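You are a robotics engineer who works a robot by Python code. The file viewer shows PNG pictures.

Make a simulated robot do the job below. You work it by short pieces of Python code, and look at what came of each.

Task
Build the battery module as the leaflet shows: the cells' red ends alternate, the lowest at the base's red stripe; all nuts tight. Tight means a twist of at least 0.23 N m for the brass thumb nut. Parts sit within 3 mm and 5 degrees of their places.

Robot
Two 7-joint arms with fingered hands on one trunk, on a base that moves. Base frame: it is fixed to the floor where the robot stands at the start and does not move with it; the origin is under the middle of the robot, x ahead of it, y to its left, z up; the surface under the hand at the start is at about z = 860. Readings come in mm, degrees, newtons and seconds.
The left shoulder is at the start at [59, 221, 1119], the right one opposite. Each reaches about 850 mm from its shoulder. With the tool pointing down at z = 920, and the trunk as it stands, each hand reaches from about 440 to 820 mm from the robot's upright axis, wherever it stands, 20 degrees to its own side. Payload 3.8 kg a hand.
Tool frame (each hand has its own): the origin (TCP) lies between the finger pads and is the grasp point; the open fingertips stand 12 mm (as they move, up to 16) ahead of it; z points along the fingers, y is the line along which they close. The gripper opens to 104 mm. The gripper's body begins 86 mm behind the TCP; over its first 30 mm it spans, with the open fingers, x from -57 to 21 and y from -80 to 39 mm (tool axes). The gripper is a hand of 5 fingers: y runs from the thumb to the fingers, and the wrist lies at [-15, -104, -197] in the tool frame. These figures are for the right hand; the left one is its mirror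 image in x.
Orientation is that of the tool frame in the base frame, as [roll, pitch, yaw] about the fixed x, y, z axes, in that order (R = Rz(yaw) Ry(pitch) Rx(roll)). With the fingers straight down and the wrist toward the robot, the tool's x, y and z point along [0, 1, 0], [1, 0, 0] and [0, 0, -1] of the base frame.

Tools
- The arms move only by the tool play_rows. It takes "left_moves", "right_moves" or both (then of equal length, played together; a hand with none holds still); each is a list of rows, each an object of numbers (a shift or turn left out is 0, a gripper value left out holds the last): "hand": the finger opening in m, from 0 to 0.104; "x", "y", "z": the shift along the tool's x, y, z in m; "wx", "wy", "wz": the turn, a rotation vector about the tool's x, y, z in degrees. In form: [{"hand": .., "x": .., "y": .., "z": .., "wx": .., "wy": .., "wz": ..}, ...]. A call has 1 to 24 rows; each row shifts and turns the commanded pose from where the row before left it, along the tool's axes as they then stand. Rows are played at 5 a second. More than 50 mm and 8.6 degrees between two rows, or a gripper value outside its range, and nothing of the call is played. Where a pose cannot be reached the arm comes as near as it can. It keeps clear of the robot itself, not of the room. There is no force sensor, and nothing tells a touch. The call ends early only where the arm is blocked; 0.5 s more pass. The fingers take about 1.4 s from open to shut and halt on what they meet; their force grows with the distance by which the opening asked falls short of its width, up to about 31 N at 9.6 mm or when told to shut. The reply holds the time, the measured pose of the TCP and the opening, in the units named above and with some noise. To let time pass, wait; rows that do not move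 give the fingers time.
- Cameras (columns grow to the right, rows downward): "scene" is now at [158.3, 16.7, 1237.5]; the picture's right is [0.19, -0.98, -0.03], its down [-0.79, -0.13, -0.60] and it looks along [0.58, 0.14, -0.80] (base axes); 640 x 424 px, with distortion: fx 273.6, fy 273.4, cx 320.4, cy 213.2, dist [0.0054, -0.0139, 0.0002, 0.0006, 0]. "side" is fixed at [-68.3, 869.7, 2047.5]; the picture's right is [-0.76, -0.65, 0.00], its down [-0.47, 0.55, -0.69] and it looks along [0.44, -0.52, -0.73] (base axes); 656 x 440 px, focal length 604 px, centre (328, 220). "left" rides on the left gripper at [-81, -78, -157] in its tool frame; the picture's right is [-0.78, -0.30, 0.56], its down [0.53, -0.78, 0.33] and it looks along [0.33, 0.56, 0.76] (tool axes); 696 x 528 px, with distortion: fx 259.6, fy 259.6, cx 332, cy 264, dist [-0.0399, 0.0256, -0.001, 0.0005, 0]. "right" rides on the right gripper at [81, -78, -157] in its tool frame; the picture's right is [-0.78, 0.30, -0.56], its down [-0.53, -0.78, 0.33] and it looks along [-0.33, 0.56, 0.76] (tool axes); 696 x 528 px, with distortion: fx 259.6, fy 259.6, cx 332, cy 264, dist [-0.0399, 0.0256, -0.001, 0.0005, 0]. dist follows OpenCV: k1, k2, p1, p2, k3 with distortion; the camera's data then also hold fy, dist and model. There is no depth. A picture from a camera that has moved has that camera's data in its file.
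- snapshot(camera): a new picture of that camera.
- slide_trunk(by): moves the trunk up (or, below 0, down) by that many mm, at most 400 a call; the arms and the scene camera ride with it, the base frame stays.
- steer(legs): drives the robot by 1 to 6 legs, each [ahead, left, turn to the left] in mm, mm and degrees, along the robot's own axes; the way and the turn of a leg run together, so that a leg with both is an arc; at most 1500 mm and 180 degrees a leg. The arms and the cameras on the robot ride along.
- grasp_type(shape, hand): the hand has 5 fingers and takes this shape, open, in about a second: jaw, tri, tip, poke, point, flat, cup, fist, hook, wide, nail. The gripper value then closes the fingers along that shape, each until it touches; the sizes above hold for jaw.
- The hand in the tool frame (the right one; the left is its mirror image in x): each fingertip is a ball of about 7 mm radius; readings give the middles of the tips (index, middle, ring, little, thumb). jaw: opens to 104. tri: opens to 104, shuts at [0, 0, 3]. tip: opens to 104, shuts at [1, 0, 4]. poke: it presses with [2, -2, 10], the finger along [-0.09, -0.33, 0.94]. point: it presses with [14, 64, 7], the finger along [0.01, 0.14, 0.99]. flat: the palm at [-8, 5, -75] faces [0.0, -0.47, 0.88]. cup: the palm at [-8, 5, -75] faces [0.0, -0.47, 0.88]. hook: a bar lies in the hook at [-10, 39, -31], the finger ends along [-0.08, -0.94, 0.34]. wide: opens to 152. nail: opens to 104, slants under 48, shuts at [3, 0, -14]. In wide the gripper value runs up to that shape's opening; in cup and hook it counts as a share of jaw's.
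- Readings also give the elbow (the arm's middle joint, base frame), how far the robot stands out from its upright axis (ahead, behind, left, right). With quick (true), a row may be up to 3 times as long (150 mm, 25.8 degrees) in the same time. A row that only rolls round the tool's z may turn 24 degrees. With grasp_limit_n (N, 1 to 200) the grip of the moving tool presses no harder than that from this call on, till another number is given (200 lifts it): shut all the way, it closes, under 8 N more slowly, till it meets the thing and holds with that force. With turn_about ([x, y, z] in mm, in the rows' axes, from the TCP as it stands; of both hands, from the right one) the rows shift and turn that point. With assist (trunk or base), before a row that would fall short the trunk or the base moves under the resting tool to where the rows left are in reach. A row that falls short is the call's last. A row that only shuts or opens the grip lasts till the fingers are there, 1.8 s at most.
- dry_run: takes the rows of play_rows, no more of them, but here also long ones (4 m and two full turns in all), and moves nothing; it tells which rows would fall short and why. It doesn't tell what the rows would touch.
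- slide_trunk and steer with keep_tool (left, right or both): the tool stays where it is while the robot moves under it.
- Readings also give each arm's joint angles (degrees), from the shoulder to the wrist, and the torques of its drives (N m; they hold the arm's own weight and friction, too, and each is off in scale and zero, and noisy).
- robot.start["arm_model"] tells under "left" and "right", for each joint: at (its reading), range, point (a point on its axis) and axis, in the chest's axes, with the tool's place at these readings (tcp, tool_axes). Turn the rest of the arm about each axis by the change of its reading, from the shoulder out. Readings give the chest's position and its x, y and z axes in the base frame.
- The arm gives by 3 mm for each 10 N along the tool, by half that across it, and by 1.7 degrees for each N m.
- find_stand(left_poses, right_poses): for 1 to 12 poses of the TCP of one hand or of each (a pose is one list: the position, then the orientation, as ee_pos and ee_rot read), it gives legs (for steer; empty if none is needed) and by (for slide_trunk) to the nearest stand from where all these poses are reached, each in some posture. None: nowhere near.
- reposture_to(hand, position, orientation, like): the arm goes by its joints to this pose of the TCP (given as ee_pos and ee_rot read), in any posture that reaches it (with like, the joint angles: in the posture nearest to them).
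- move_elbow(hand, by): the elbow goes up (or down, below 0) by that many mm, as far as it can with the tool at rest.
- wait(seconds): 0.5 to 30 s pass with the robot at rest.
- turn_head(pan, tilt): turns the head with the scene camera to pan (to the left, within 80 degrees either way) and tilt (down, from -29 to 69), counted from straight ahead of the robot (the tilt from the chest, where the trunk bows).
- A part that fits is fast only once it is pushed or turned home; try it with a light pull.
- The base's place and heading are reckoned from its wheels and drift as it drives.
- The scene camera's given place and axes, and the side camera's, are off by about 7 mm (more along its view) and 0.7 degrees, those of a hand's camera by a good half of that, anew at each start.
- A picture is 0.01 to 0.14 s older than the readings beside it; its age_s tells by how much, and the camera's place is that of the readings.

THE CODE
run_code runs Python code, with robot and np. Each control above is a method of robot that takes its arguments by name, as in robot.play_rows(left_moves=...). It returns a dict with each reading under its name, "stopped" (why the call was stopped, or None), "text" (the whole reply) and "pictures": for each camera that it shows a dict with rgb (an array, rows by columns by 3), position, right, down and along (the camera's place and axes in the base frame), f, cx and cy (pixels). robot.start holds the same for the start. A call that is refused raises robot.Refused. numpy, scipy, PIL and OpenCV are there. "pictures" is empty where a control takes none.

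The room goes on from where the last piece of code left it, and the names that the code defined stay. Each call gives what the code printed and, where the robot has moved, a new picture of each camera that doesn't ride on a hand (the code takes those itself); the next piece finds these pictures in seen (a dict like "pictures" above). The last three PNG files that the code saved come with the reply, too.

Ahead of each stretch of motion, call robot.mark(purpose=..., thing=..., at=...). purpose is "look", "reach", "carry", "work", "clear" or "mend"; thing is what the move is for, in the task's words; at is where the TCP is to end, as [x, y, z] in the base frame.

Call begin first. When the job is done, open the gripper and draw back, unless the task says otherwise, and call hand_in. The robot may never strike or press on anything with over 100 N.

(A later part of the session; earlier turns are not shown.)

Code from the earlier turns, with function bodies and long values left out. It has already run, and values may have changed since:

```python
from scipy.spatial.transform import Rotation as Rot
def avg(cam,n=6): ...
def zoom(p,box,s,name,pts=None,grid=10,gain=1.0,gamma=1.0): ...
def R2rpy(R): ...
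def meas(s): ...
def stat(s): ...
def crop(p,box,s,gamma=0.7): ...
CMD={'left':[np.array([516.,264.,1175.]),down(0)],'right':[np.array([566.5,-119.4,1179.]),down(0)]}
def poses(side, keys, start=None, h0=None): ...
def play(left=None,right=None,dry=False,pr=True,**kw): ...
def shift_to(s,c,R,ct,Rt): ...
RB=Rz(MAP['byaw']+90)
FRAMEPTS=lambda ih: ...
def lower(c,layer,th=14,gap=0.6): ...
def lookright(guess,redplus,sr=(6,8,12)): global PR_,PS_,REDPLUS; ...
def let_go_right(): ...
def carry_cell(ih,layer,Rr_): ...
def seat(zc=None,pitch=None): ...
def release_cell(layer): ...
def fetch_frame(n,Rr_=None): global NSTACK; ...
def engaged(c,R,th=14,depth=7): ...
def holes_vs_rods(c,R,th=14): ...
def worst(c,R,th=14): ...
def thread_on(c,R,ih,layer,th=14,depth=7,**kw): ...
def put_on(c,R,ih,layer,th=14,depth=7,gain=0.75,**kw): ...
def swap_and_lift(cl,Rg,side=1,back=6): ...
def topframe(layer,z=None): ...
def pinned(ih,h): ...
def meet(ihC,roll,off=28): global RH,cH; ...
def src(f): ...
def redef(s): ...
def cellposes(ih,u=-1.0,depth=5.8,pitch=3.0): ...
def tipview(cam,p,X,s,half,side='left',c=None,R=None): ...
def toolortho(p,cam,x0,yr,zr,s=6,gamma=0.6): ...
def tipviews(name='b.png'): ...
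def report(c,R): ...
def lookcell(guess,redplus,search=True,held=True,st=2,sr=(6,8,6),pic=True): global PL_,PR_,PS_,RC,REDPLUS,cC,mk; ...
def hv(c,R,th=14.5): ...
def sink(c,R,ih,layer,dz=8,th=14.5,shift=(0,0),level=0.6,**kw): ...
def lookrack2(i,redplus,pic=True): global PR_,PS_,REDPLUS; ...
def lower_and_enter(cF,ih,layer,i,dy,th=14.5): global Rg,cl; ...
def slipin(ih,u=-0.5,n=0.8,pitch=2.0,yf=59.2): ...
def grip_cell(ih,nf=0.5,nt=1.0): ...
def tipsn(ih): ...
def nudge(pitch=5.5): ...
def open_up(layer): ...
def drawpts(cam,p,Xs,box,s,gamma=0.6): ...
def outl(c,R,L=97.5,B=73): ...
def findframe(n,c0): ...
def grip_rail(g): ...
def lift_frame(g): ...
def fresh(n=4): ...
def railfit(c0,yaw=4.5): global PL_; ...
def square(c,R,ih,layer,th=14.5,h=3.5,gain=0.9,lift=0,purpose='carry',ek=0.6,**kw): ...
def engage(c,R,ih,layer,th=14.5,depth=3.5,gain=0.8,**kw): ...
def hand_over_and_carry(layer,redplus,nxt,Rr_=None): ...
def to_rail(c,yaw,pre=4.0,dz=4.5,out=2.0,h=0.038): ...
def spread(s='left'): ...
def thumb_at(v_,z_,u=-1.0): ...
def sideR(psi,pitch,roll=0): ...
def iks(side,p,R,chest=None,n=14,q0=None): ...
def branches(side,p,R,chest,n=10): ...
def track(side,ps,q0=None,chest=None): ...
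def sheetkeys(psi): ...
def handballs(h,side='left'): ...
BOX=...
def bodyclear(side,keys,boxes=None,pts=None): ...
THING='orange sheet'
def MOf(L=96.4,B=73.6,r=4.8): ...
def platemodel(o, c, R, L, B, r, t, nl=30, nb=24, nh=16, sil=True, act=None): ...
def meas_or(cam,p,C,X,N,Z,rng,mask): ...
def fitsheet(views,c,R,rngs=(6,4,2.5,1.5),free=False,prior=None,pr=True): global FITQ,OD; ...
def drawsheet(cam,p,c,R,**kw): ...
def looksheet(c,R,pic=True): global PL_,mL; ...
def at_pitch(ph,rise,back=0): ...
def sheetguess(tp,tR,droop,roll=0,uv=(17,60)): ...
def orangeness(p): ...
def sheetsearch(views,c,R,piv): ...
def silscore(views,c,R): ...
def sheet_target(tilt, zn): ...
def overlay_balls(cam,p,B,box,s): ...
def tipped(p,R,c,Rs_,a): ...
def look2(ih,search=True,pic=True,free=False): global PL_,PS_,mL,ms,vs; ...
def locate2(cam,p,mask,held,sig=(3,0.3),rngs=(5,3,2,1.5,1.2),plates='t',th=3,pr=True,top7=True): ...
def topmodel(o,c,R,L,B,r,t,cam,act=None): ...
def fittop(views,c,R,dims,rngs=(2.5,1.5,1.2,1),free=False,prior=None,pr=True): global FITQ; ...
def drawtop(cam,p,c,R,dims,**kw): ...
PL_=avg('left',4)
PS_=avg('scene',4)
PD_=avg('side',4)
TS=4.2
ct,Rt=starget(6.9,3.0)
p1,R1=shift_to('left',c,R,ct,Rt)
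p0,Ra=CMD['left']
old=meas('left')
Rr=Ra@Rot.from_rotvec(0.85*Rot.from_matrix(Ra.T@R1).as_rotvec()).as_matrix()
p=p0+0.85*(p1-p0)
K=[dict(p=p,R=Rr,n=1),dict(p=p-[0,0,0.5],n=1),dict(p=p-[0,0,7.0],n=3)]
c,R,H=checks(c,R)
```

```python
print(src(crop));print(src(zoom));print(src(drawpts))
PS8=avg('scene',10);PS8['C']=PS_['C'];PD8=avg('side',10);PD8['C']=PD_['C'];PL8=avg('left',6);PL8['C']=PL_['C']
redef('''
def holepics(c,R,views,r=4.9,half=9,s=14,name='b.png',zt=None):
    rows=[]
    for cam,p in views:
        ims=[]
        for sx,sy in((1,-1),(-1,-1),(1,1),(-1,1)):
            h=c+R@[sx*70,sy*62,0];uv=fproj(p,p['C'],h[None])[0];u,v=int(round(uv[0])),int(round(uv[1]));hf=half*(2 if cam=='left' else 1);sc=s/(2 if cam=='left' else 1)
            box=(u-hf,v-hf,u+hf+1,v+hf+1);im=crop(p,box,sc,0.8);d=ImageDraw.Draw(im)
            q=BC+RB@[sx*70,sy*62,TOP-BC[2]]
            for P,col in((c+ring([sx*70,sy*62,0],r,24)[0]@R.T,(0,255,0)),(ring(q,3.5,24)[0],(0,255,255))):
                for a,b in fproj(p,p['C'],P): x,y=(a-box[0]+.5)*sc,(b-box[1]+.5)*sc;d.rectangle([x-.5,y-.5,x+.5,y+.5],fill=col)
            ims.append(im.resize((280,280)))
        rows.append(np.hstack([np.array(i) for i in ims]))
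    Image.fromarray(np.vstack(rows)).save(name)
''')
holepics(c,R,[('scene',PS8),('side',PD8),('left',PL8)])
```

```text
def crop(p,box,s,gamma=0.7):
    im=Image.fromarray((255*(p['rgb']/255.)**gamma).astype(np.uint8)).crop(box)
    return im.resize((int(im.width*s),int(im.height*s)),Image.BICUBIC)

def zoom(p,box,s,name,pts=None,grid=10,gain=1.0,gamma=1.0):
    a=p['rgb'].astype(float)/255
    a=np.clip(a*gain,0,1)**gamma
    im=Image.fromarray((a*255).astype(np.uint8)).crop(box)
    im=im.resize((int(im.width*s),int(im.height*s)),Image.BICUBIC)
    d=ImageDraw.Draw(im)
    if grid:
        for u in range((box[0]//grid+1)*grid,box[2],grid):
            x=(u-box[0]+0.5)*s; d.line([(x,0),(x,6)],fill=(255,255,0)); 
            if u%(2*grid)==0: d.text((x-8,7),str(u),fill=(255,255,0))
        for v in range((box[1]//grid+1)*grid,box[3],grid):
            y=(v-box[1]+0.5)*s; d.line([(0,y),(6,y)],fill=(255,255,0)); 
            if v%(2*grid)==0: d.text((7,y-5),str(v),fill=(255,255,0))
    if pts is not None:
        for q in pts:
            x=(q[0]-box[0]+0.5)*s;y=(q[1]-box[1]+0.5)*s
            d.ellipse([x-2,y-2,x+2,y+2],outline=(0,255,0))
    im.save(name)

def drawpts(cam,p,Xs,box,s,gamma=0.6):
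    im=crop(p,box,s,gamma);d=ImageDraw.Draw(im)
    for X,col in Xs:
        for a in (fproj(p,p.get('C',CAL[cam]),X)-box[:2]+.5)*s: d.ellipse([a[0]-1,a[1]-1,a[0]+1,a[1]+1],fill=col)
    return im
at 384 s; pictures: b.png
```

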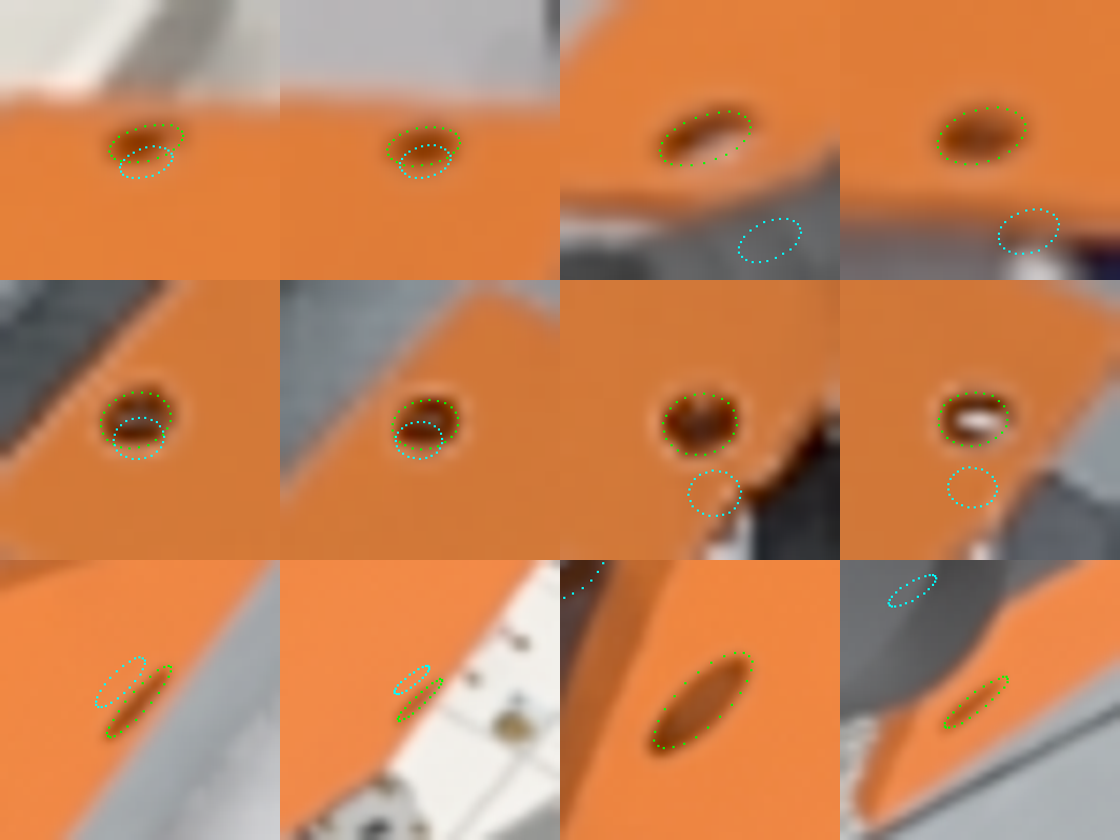

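```python
ct,Rt=starget(6.5,H[:2,2].mean());p1,R1=shift_to('left',c,R,ct,Rt);p0,Ra=CMD['left'];old=meas('left');print(p1-p0)
K=[dict(p=p1+[0,0,0.3],R=R1,n=1),dict(p=p1-[0,0,0.3],n=1),dict(p=p1-[0,0,2.0],n=1)]
bodyclear('left',K,boxes=['module'])
robot.mark(purpose='carry',thing=THING,at=K[-1]['p'].round().tolist())
play(K)
c,R=moved(c,R,old);print('expected');hv(c,R,TS);c,R,H=checks(c,R);stat('left')
```

```text
[ 0.3  -0.63  0.46]
left {'module': (1.1, 2), 'rods': (11.8, 0)}
left t 385.0 n 3 at [374.3, 344.4, 1023.6] err [-0.87 -0.25  0.75] [0.18, -0.36, -0.06] w 4.3 q [85.9, 121.5, -117.6, 133.7, 143.4, -8.0, 88.1]
expected
FL [0.21, -1.21, -2.74] FR [0.04, -1.23, -3.48] NL [0.97, -1.05, 11.07] NR [0.8, -1.07, 10.33] 
loc left 152 0.47 [-3.66, -4.03, 1.75, -0.55, 0.43, -0.51]
loc scene 148 0.13 [-0.08, -0.1, 0.14, -0.02, 0.0, 0.01]
loc side 225 0.14 [0.31, -0.16, -0.47, -0.01, -0.02, -0.02]
sheet [(72, 0.28), (124, 0.23)] [436.59, 334.12, 1014.67] [7.17, 0.32, 95.56] 
top fit [(125, 0.2), (121, 0.35), (124, 0.28)] ([0.47, -0.67, 137.04], [-1.06, 7.27, -0.3]) 
FL [-0.19, -1.11, -6.63] FR [-0.87, -1.17, -5.86] NL [0.75, -0.32, 9.22] NR [0.07, -0.39, 9.99] 
left [374.3, 344.4, 1023.6] [-81.5, 11.1, -121.0] w 4.3 q [85.9, 121.5, -117.6, 133.7, 143.4, -8.0, 88.1] tq [2.07, 1.62, 5.42, 4.5, -0.1, 0.3, -0.16] tips [[-8.3, 10.2, 3.0], [9.4, 6.7, 3.7], [24.7, -3.1, -64.8], [37.2, -4.6, -70.9], [-0.3, -6.8, 2.6]]
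at 385 s; pictures: scene, side, a.png
```

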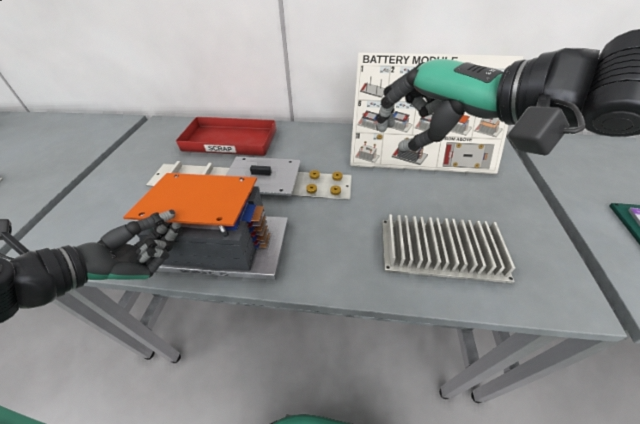

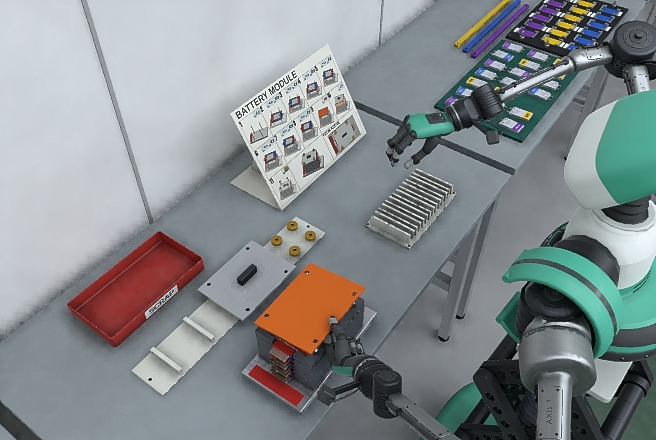

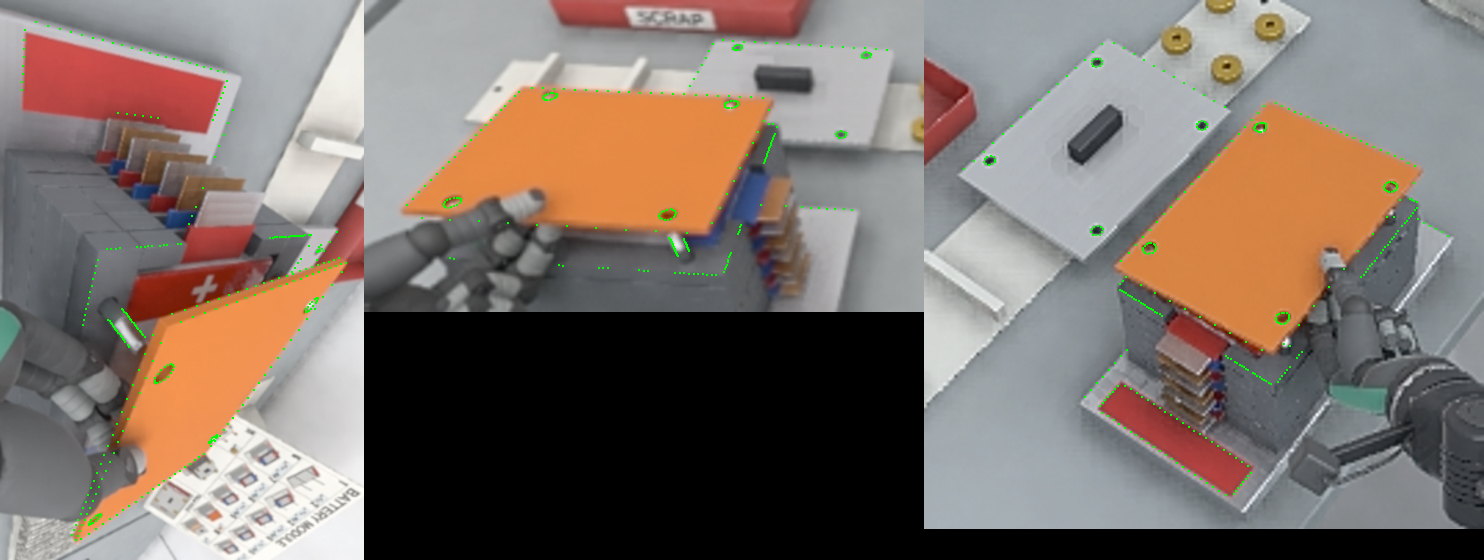

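```python
code=src(locate2).replace("top7=True):","top7=True,Ei=None):").replace("E=np.zeros(6);","E=np.zeros(6) if Ei is None else np.array(Ei,float);").replace("if pr: print('loc'","p['q']=(int(ok.sum()),float(np.median(np.abs(g(E)))));p['E']=E\n    if pr: print('loc'")
redef(code)
EL=np.array([-2.7,-0.4,-1.2,0.3,0.3,0.1])
redef('''
def locbest(cam,p,m,held,sig,plates='t',**kw):
    best=None
    for Ei,rn in ((None,(5,3,2,1.5,1.2)),(EL,(3,2,1.5,1.2)),(EL*0.5,(3,2,1.5,1.2))) if cam=='left' else ((None,(5,3,2,1.5,1.2)),(None,(2,1.5,1.2))):
        locate2(cam,p,m,held,sig=sig,plates=plates,pr=False,Ei=Ei,rngs=rn,**kw);sc=p['q'][0]/(0.1+p['q'][1])
        if best is None or sc>best[0]: best=(sc,p['C'],p['vis'],p['q'],p['E'])
    _,p['C'],p['vis'],p['q'],p['E']=best;print('loc',cam,p['q'][0],round(p['q'][1],2),p['E'])
''')
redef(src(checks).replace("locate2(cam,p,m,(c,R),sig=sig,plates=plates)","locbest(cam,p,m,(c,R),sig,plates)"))
c,R,H=checks(c,R,n=5)
holepics(c,R,[('scene',PS_),('side',PD_),('left',PL_)])
p0,Ra=CMD['left']
for a in (10,15,20,25,30,35):
    p,Rr=tipped(p0,Ra,c,R,a)
    print(a,p-p0,R2rpy(Rr),end=' ');bodyclear('left',[(p,Rr,0.004)],boxes=['module'])
print(BOX['module'])
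```

```text
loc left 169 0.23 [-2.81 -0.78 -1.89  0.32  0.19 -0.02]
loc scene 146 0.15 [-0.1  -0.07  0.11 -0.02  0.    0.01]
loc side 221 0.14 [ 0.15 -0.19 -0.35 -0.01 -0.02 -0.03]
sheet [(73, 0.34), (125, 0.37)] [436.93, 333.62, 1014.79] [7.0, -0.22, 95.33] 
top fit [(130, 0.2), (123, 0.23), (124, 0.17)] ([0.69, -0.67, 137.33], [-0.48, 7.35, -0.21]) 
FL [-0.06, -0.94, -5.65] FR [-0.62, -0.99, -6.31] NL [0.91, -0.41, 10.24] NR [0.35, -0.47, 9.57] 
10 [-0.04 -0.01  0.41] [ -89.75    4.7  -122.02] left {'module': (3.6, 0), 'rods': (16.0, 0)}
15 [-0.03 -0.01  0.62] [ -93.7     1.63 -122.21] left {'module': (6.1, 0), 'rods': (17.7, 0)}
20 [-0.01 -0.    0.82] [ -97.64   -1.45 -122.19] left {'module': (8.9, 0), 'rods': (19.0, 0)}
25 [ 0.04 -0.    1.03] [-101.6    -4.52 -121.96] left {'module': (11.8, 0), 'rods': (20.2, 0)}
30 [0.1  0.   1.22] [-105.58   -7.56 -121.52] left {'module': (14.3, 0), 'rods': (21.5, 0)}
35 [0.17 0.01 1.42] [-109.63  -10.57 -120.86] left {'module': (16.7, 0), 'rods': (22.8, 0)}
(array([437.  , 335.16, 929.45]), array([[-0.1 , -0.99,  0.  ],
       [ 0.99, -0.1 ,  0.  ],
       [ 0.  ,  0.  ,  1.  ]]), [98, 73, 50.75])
at 385 s; pictures: a.png, b.png
```

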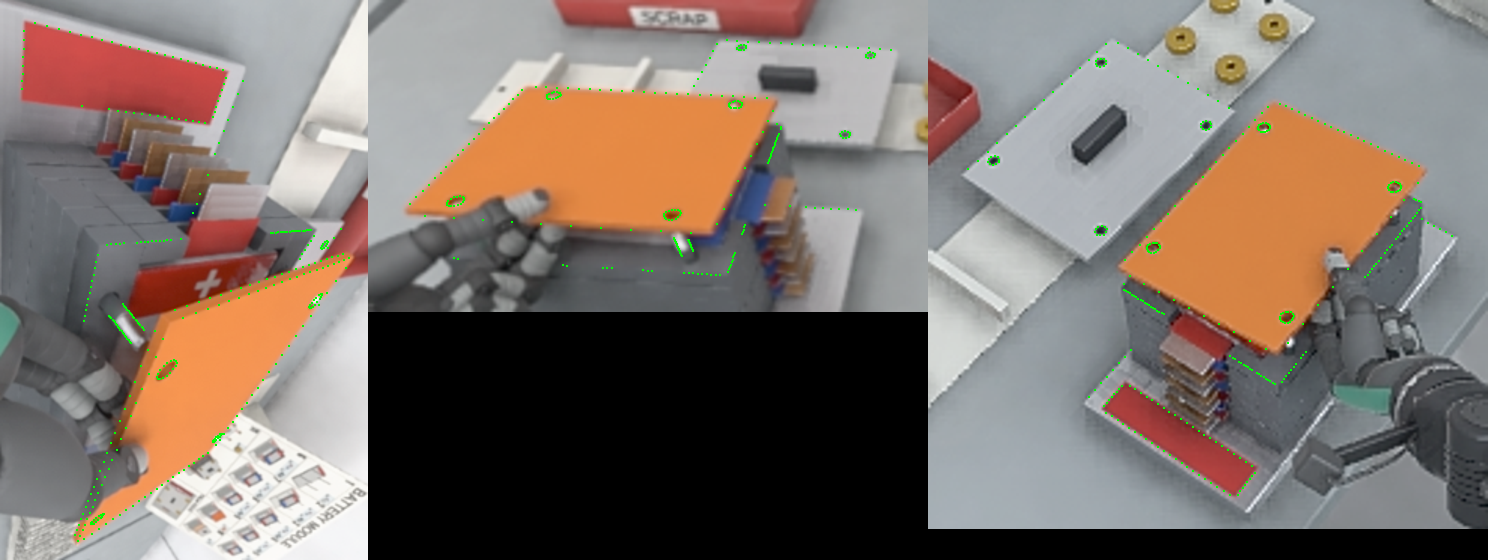

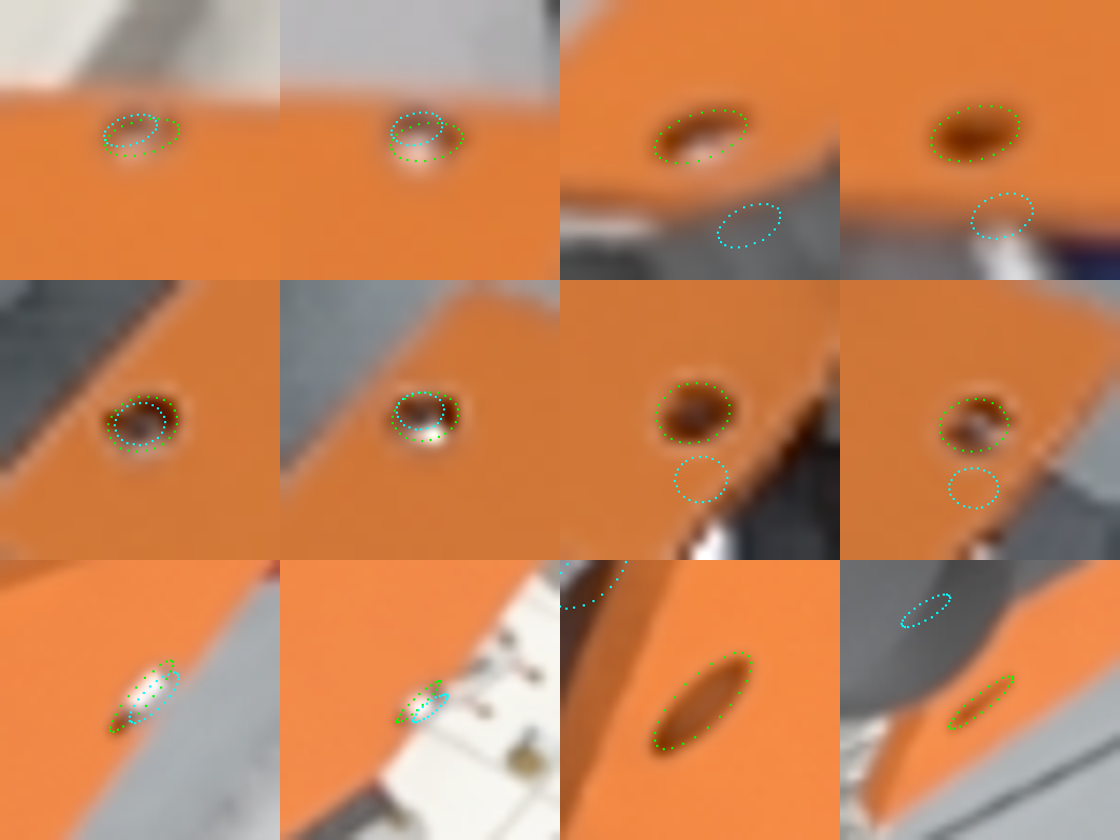

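```python
pS0,RS0=[x.copy() for x in CMD['left']];back=RB[:,1];leftv=RB[:,0]
redef('''
def tipk(a,dz,bk,lf,n=1):
    p,Rr=tipped(pS0,RS0,None,RB,a);return dict(p=p+back*bk+leftv*lf-[0,0,dz],R=Rr,n=n)
''')
K=[tipk(0,0,2.0,0.5),tipk(5,1.5,2.4,0.5),tipk(10,3.5,2.6,0.5),tipk(16,6,2.8,0.5)]
K2=K+[tipk(22,9,3,0.5),tipk(28,12.5,3,0.5),tipk(34,15.5,3,0.5)]
bodyclear('left',K2,boxes=['module']);r=play(K2,dry=True)
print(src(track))
```

```text
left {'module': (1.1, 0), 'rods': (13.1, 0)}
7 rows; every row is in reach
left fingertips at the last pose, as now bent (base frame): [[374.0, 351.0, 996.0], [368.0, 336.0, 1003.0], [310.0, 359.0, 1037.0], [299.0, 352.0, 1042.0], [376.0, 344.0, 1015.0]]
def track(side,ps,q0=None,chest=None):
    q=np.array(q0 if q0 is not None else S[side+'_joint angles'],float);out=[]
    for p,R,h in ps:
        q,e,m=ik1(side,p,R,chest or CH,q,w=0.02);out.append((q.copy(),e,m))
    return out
at 385 s; pictures: scene, side
```

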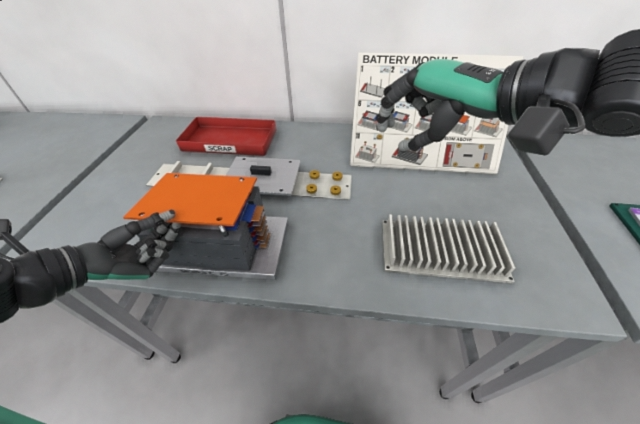

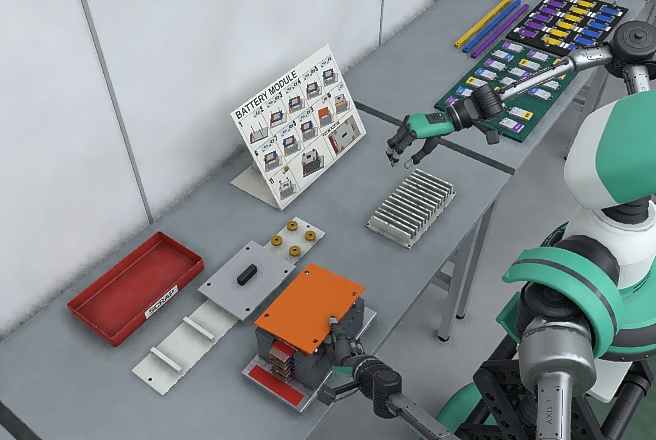

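```python
robot.mark(purpose='carry',thing=THING,at=K[-1]['p'].round().tolist())
play(K)
redef('''
def guess(zf,zn,roll=0):
    R=RB@Rx(np.degrees(np.arcsin((zn-zf)/124)))@Ry(roll);far=np.r_[(BC+RB@[0,-62,0])[:2],TOP+zf];return far-R@[0,-62,-TS],R
def checkm(cands,plates='t',n=4):
    global PL_,PS_,PD_,vs
    PL_=avg('left',n);PS_=avg('scene',n);PD_=avg('side',n);vs=[]
    for cam,p,sig,wt in(('left',PL_,(3,0.3),1),('scene',PS_,(0.8,0.08),1),('side',PD_,(1.5,0.1),0.7)):
        m=handmask(cam,p,'left',MASKL if cam=='left' else None);locbest(cam,p,m,cands[0],sig,plates);vs.append((cam,p,m,wt))
    best=None
    for c,R in cands:
        c,R=fitsheet(vs[:2],c,R,pr=False);c,R=fittop(vs,c,R,TD,pr=False);sc=sum(a/(0.1+b) for a,b in FITQ)
        if best is None or sc>best[0]: best=(sc,c,R,FITQ)
    _,c,R,q=best;print(q,rel(c,R));H=hv(c,R,TS)
    hcat([drawtop(cam,p,c,R,TD,size=560) for cam,p,m,wt in vs],'a.png');return c,R,H
''')
c,R,H=checkm([guess(-8,4),guess(-15,4),guess(-22,4)]);stat('left')
```

```text
left t 386.5 n 4 at [372.7, 345.5, 1017.1] err [ 0.4   0.65 -0.41] [0.19, -0.53, -0.22] w 3.9 q [48.0, 119.3, -80.5, 134.5, 142.2, -10.3, 111.6]
loc left 127 0.24 [-2.79 -2.24 -0.67  0.05  0.14  0.07]
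loc scene 151 0.24 [ 0.05  0.39 -0.16 -0.   -0.   -0.03]
loc side 223 0.15 [ 0.24  0.15 -0.66 -0.   -0.01  0.01]
[(134, 0.19), (105, 0.2), (122, 0.15)] ([-0.77, 0.21, 132.1], [-0.63, 5.71, -0.21])
FL [-1.22, -0.08, -9.54] FR [-1.73, -0.13, -9.44] NL [-0.64, 0.45, 2.88] NR [-1.16, 0.4, 2.98] 
left [372.7, 345.5, 1017.1] [-94.1, 1.4, -122.5] w 3.9 q [48.0, 119.3, -80.5, 134.5, 142.2, -10.3, 111.6] tq [1.77, 8.29, 4.06, 3.51, -0.26, -0.31, -0.13] tips [[-8.7, 10.2, 3.2], [8.7, 8.1, 3.6], [24.7, -3.1, -64.8], [37.2, -4.6, -70.9], [1.3, -5.6, 0.9]]
at 386 s; pictures: scene, side, a.png
```

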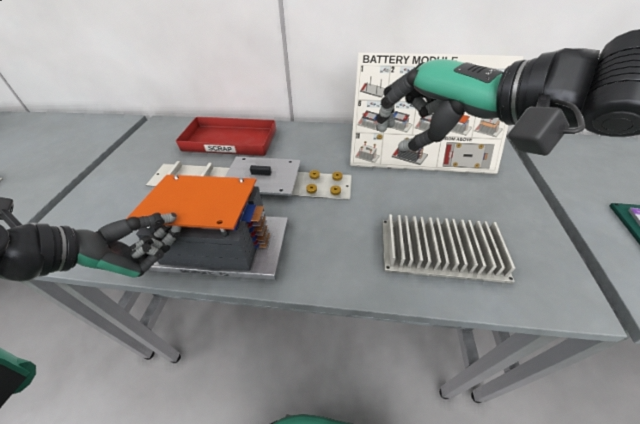

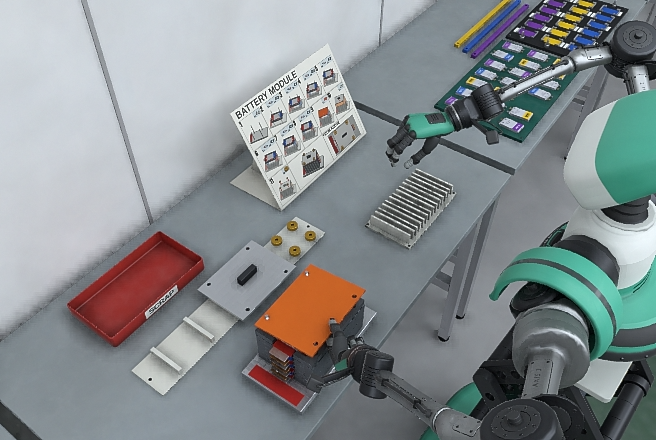

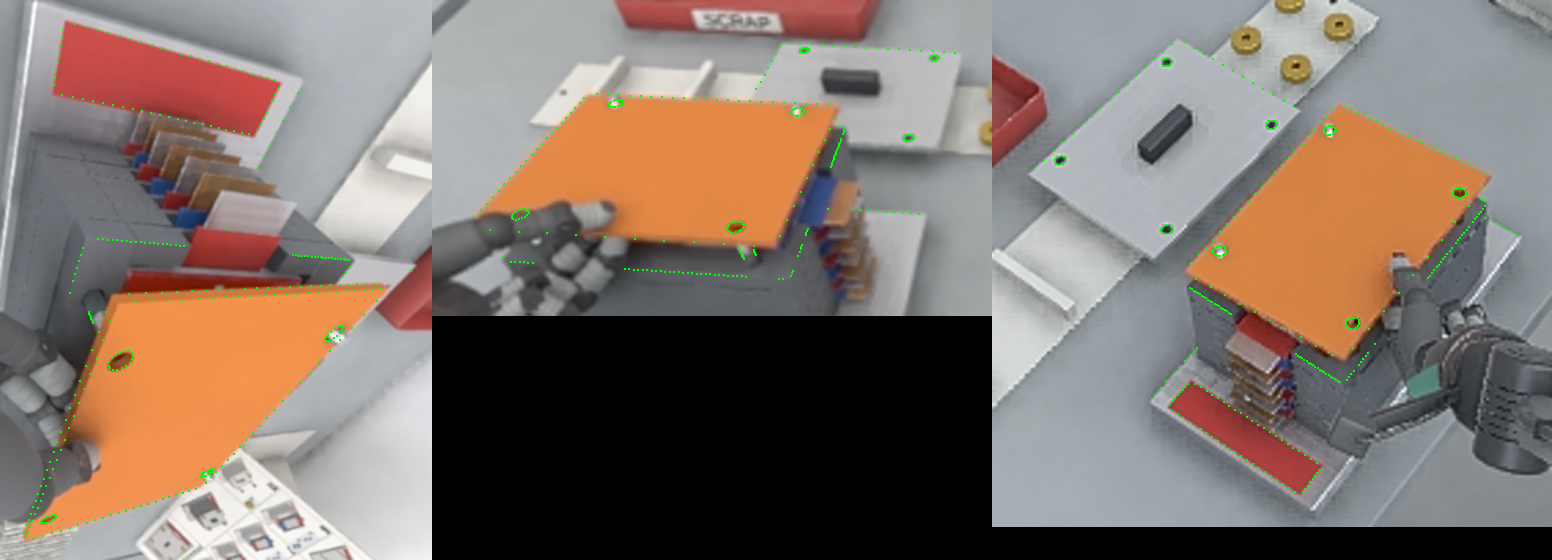

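```python
K=[tipk(20,7.5,2.6,0.1),tipk(25,10,2.6,0.1),tipk(30,13,2.6,0.1)]
bodyclear('left',K,boxes=['module'])
robot.mark(purpose='carry',thing=THING,at=K[-1]['p'].round().tolist())
play(K)
c,R,H=checkm([guess(-12,-3),guess(-18,-2),guess(-24,0)]);stat('left')
holepics(c,R,[('scene',PS_),('side',PD_),('left',PL_)])
```

```text
left {'module': (3.6, 2), 'rods': (20.3, 0)}
left t 387.5 n 3 at [372.9, 345.5, 1011.8] err [0.23 1.01 0.73] [0.12, -0.53, 0.09] w 3.7 q [30.6, 120.3, -59.9, 131.4, 136.3, -20.7, 132.9]
loc left 180 0.19 [-4.06 -1.36  0.26  0.2   0.29  0.11]
loc scene 169 0.25 [ 0.04  0.78 -0.5  -0.   -0.01 -0.02]
loc side 244 0.14 [ 0.33  0.18 -0.78 -0.   -0.01  0.02]
[(137, 0.19), (100, 0.14), (125, 0.28)] ([-0.99, -0.92, 125.96], [-0.56, 5.13, -0.13])
FL [-1.44, -1.11, -15.03] FR [-1.75, -1.15, -14.97] NL [-0.97, -0.78, -3.87] NR [-1.28, -0.81, -3.81] 
left [372.9, 345.5, 1011.8] [-105.1, -7.3, -121.6] w 3.7 q [30.6, 120.3, -59.9, 131.4, 136.3, -20.7, 132.9] tq [3.73, 9.46, 3.83, 2.09, 0.04, -0.36, -0.12] tips [[-7.7, 9.3, 2.7], [10.3, 9.0, 4.8], [24.7, -3.1, -64.8], [37.2, -4.6, -70.9], [1.3, -5.0, 2.0]]
at 388 s; pictures: scene, side, a.png, b.png
```

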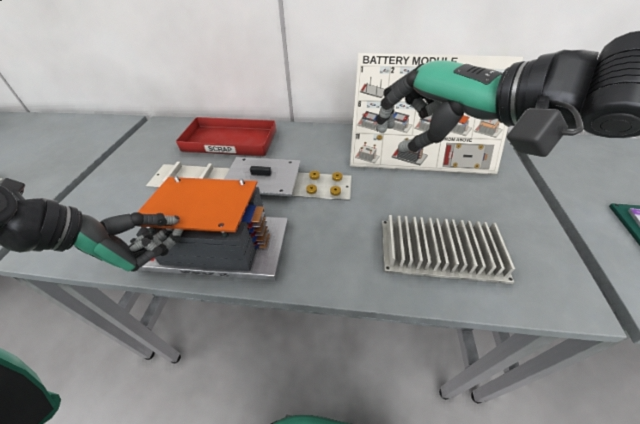

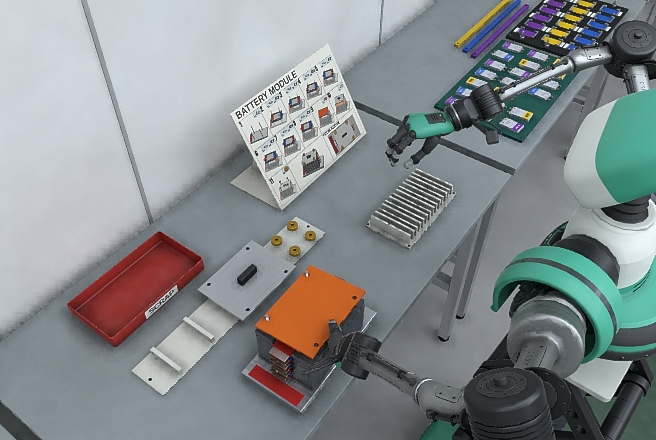

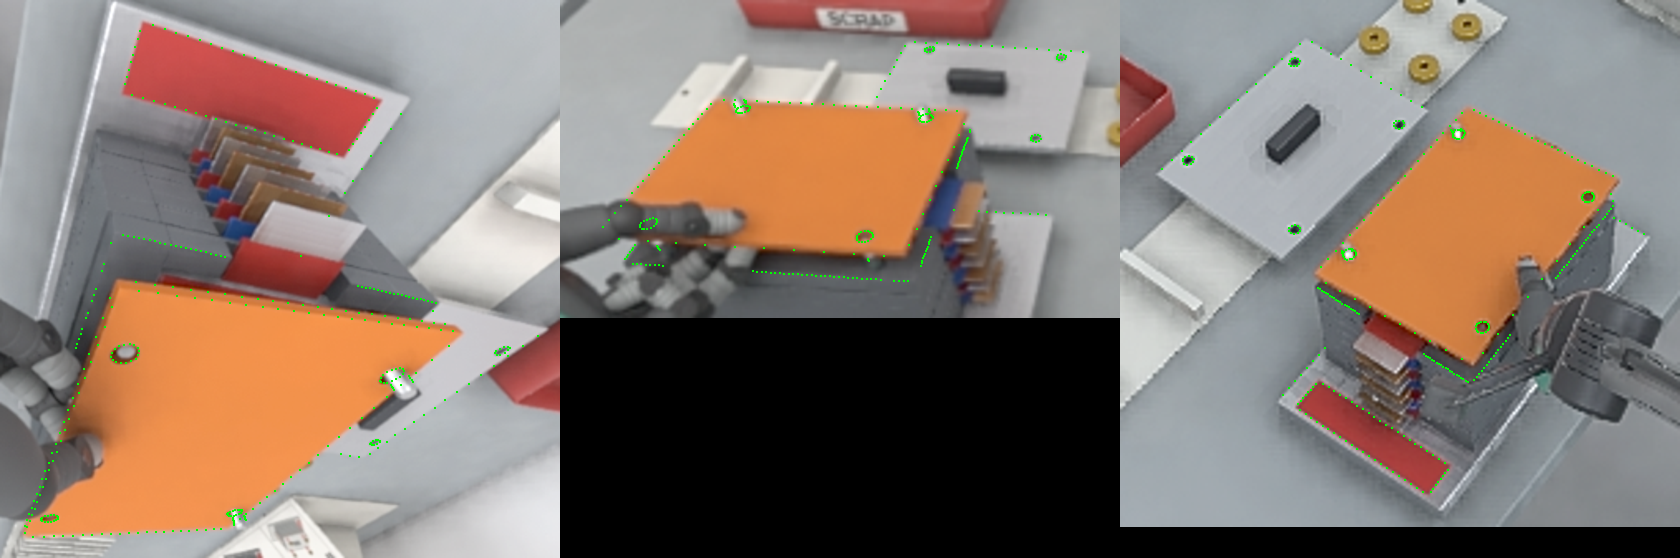

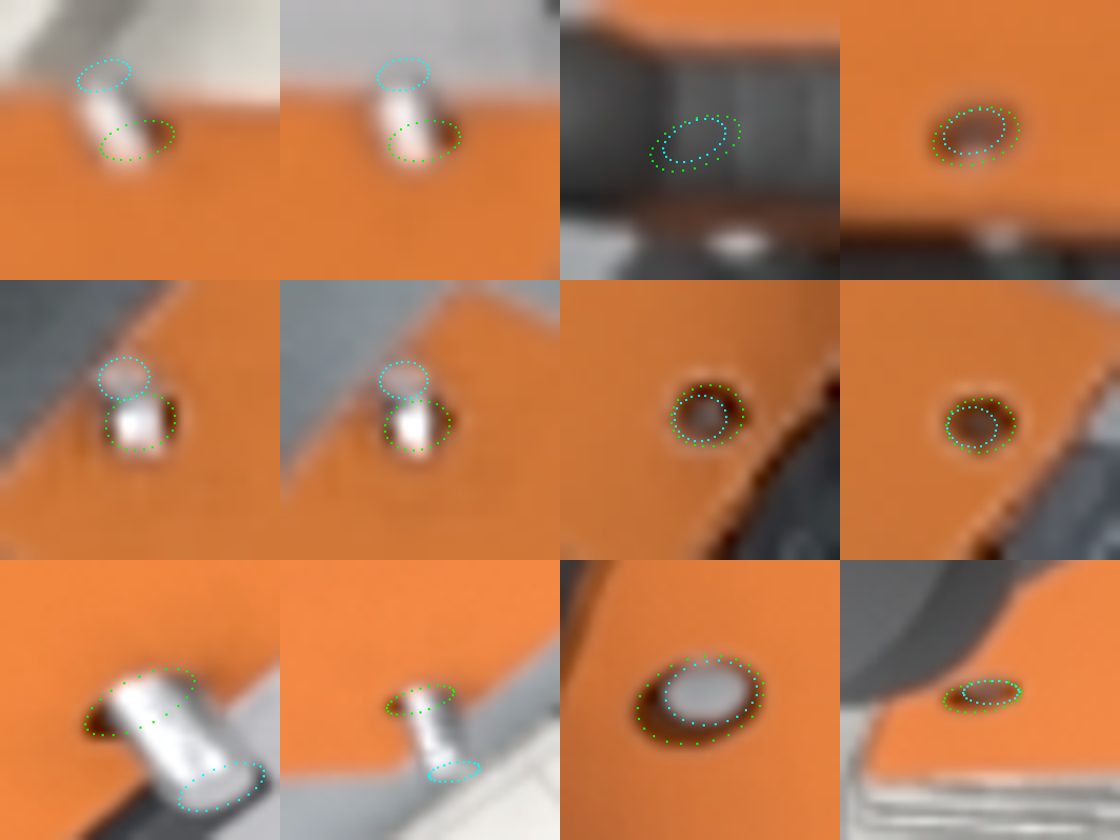

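```python
k1=tipk(35,17,2.2,0.5,n=2);pa=k1['p']
K=[k1,dict(p=pa+back*1,h=0.009,n=2),dict(p=pa+back*10-[0,0,1],h=0.010,n=1),dict(p=pa+back*22-[0,0,3],h=0.012,n=1),dict(p=pa+back*36-[0,0,3],h=0.016,n=1),dict(p=pa+back*46+[0,0,6],h=0.02,n=1)]
bodyclear('left',K,boxes=['module']);r=play(K,dry=True)
for q,e,m in track('left',poses('left',K)): print(q.round(),e,m)
```

```text
left {'module': (-0.6, 3), 'rods': (23.4, 0)}
8 rows; every row is in reach
left fingertips at the last pose, as now bent (base frame): [[330.0, 346.0, 1002.0], [322.0, 330.0, 1005.0], [265.0, 355.0, 1043.0], [255.0, 348.0, 1048.0], [329.0, 338.0, 1019.0]]
[ 29. 119. -57. 130. 134. -24. 138.] 0.004364362504579701 13.89681476506044
[ 28. 119. -55. 129. 133. -27. 141.] 0.003919817639413212 14.967220393257264
[ 29. 119. -56. 129. 132. -28. 141.] 0.003127601205211212 14.883671137604495
[ 29. 119. -56. 129. 132. -28. 141.] 0.0032144914710595914 14.80020814592524
[ 31. 120. -58. 131. 132. -27. 140.] 0.003542342195910358 13.368976147179211
[ 33. 121. -62. 132. 132. -27. 139.] 0.004504838734554909 11.553488871355825
[ 36. 123. -66. 135. 132. -26. 138.] 0.006192589121973441 9.389626362449803
[ 40. 126. -68. 137. 132. -28. 137.] 0.008503056714626237 7.4092009021256615
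at 388 s; pictures: scene, side
```

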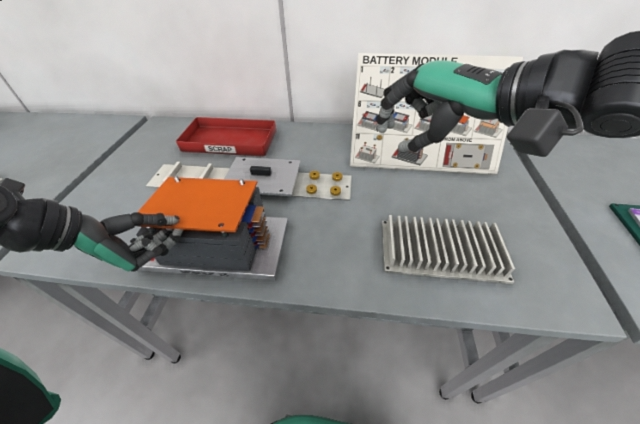

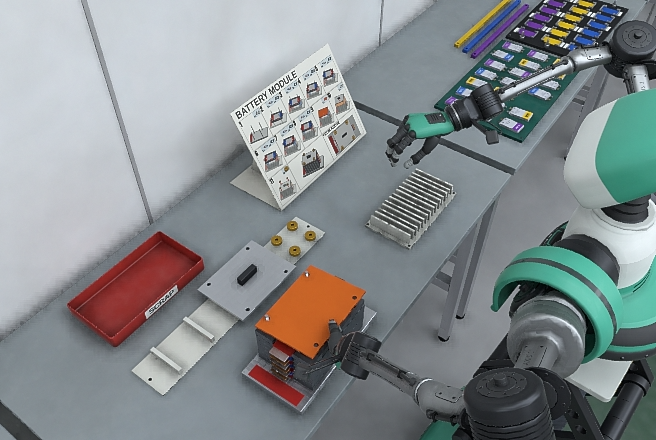

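```python
k1=tipk(35,16,2.2,0.5,n=2);pa=k1['p']
robot.mark(purpose='carry',thing=THING,at=pa.round().tolist())
play([k1])
K=[dict(p=pa+back*1,h=0.009,n=2),dict(p=pa+back*10-[0,0,1],h=0.010,n=1),dict(p=pa+back*22-[0,0,3],h=0.012,n=1),dict(p=pa+back*35-[0,0,3],h=0.016,n=1),dict(p=pa+back*44+[0,0,2],h=0.02,n=1)]
robot.mark(purpose='clear',thing=THING,at=K[-1]['p'].round().tolist())
play(K)
c,R,H=checkm([guess(-29.5,-29.5),guess(-29,-12),guess(-29,-20)]);stat('left')
```

```text
left t 388.4 n 2 at [372.5, 345.7, 1007.3] err [-0.6   0.77 -0.96] [0.31, -0.67, 0.17] w 3.7 q [26.4, 119.9, -54.4, 129.5, 135.5, -25.6, 138.0]
left t 390.4 n 6 at [327.1, 340.8, 1009.7] err [-2.24  0.46 -0.56] [0.17, -0.13, 0.2] w 19.1 q [33.6, 126.8, -64.6, 136.3, 139.0, -24.8, 131.3]
loc left 266 0.24 [-3.95 -1.34 -1.17  0.18  0.25 -0.07]
loc scene 198 0.2 [-0.21  0.09  0.08 -0.01 -0.01 -0.02]
loc side 302 0.28 [-0.74  0.28 -0.18  0.    0.   -0.03]
[(165, 0.18), (103, 0.2), (127, 0.25)] ([-0.41, 0.24, 107.11], [-0.1, 0.18, -0.41])
FL [0.12, -0.16, -28.59] FR [-0.87, -0.26, -28.39] NL [0.03, 0.72, -28.19] NR [-0.96, 0.62, -27.99] 
left [327.1, 340.8, 1009.7] [-109.5, -10.5, -120.8] w 19.1 q [33.6, 126.8, -64.6, 136.3, 139.0, -24.8, 131.3] tq [2.38, 8.63, 4.22, 0.59, -0.01, 0.09, -0.06] tips [[-8.0, 17.4, 4.2], [8.3, 17.6, 4.3], [24.8, -7.0, -56.1], [35.9, -8.9, -61.7], [0.3, -17.9, 2.7]]
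at 390 s; pictures: scene, side, a.png
```

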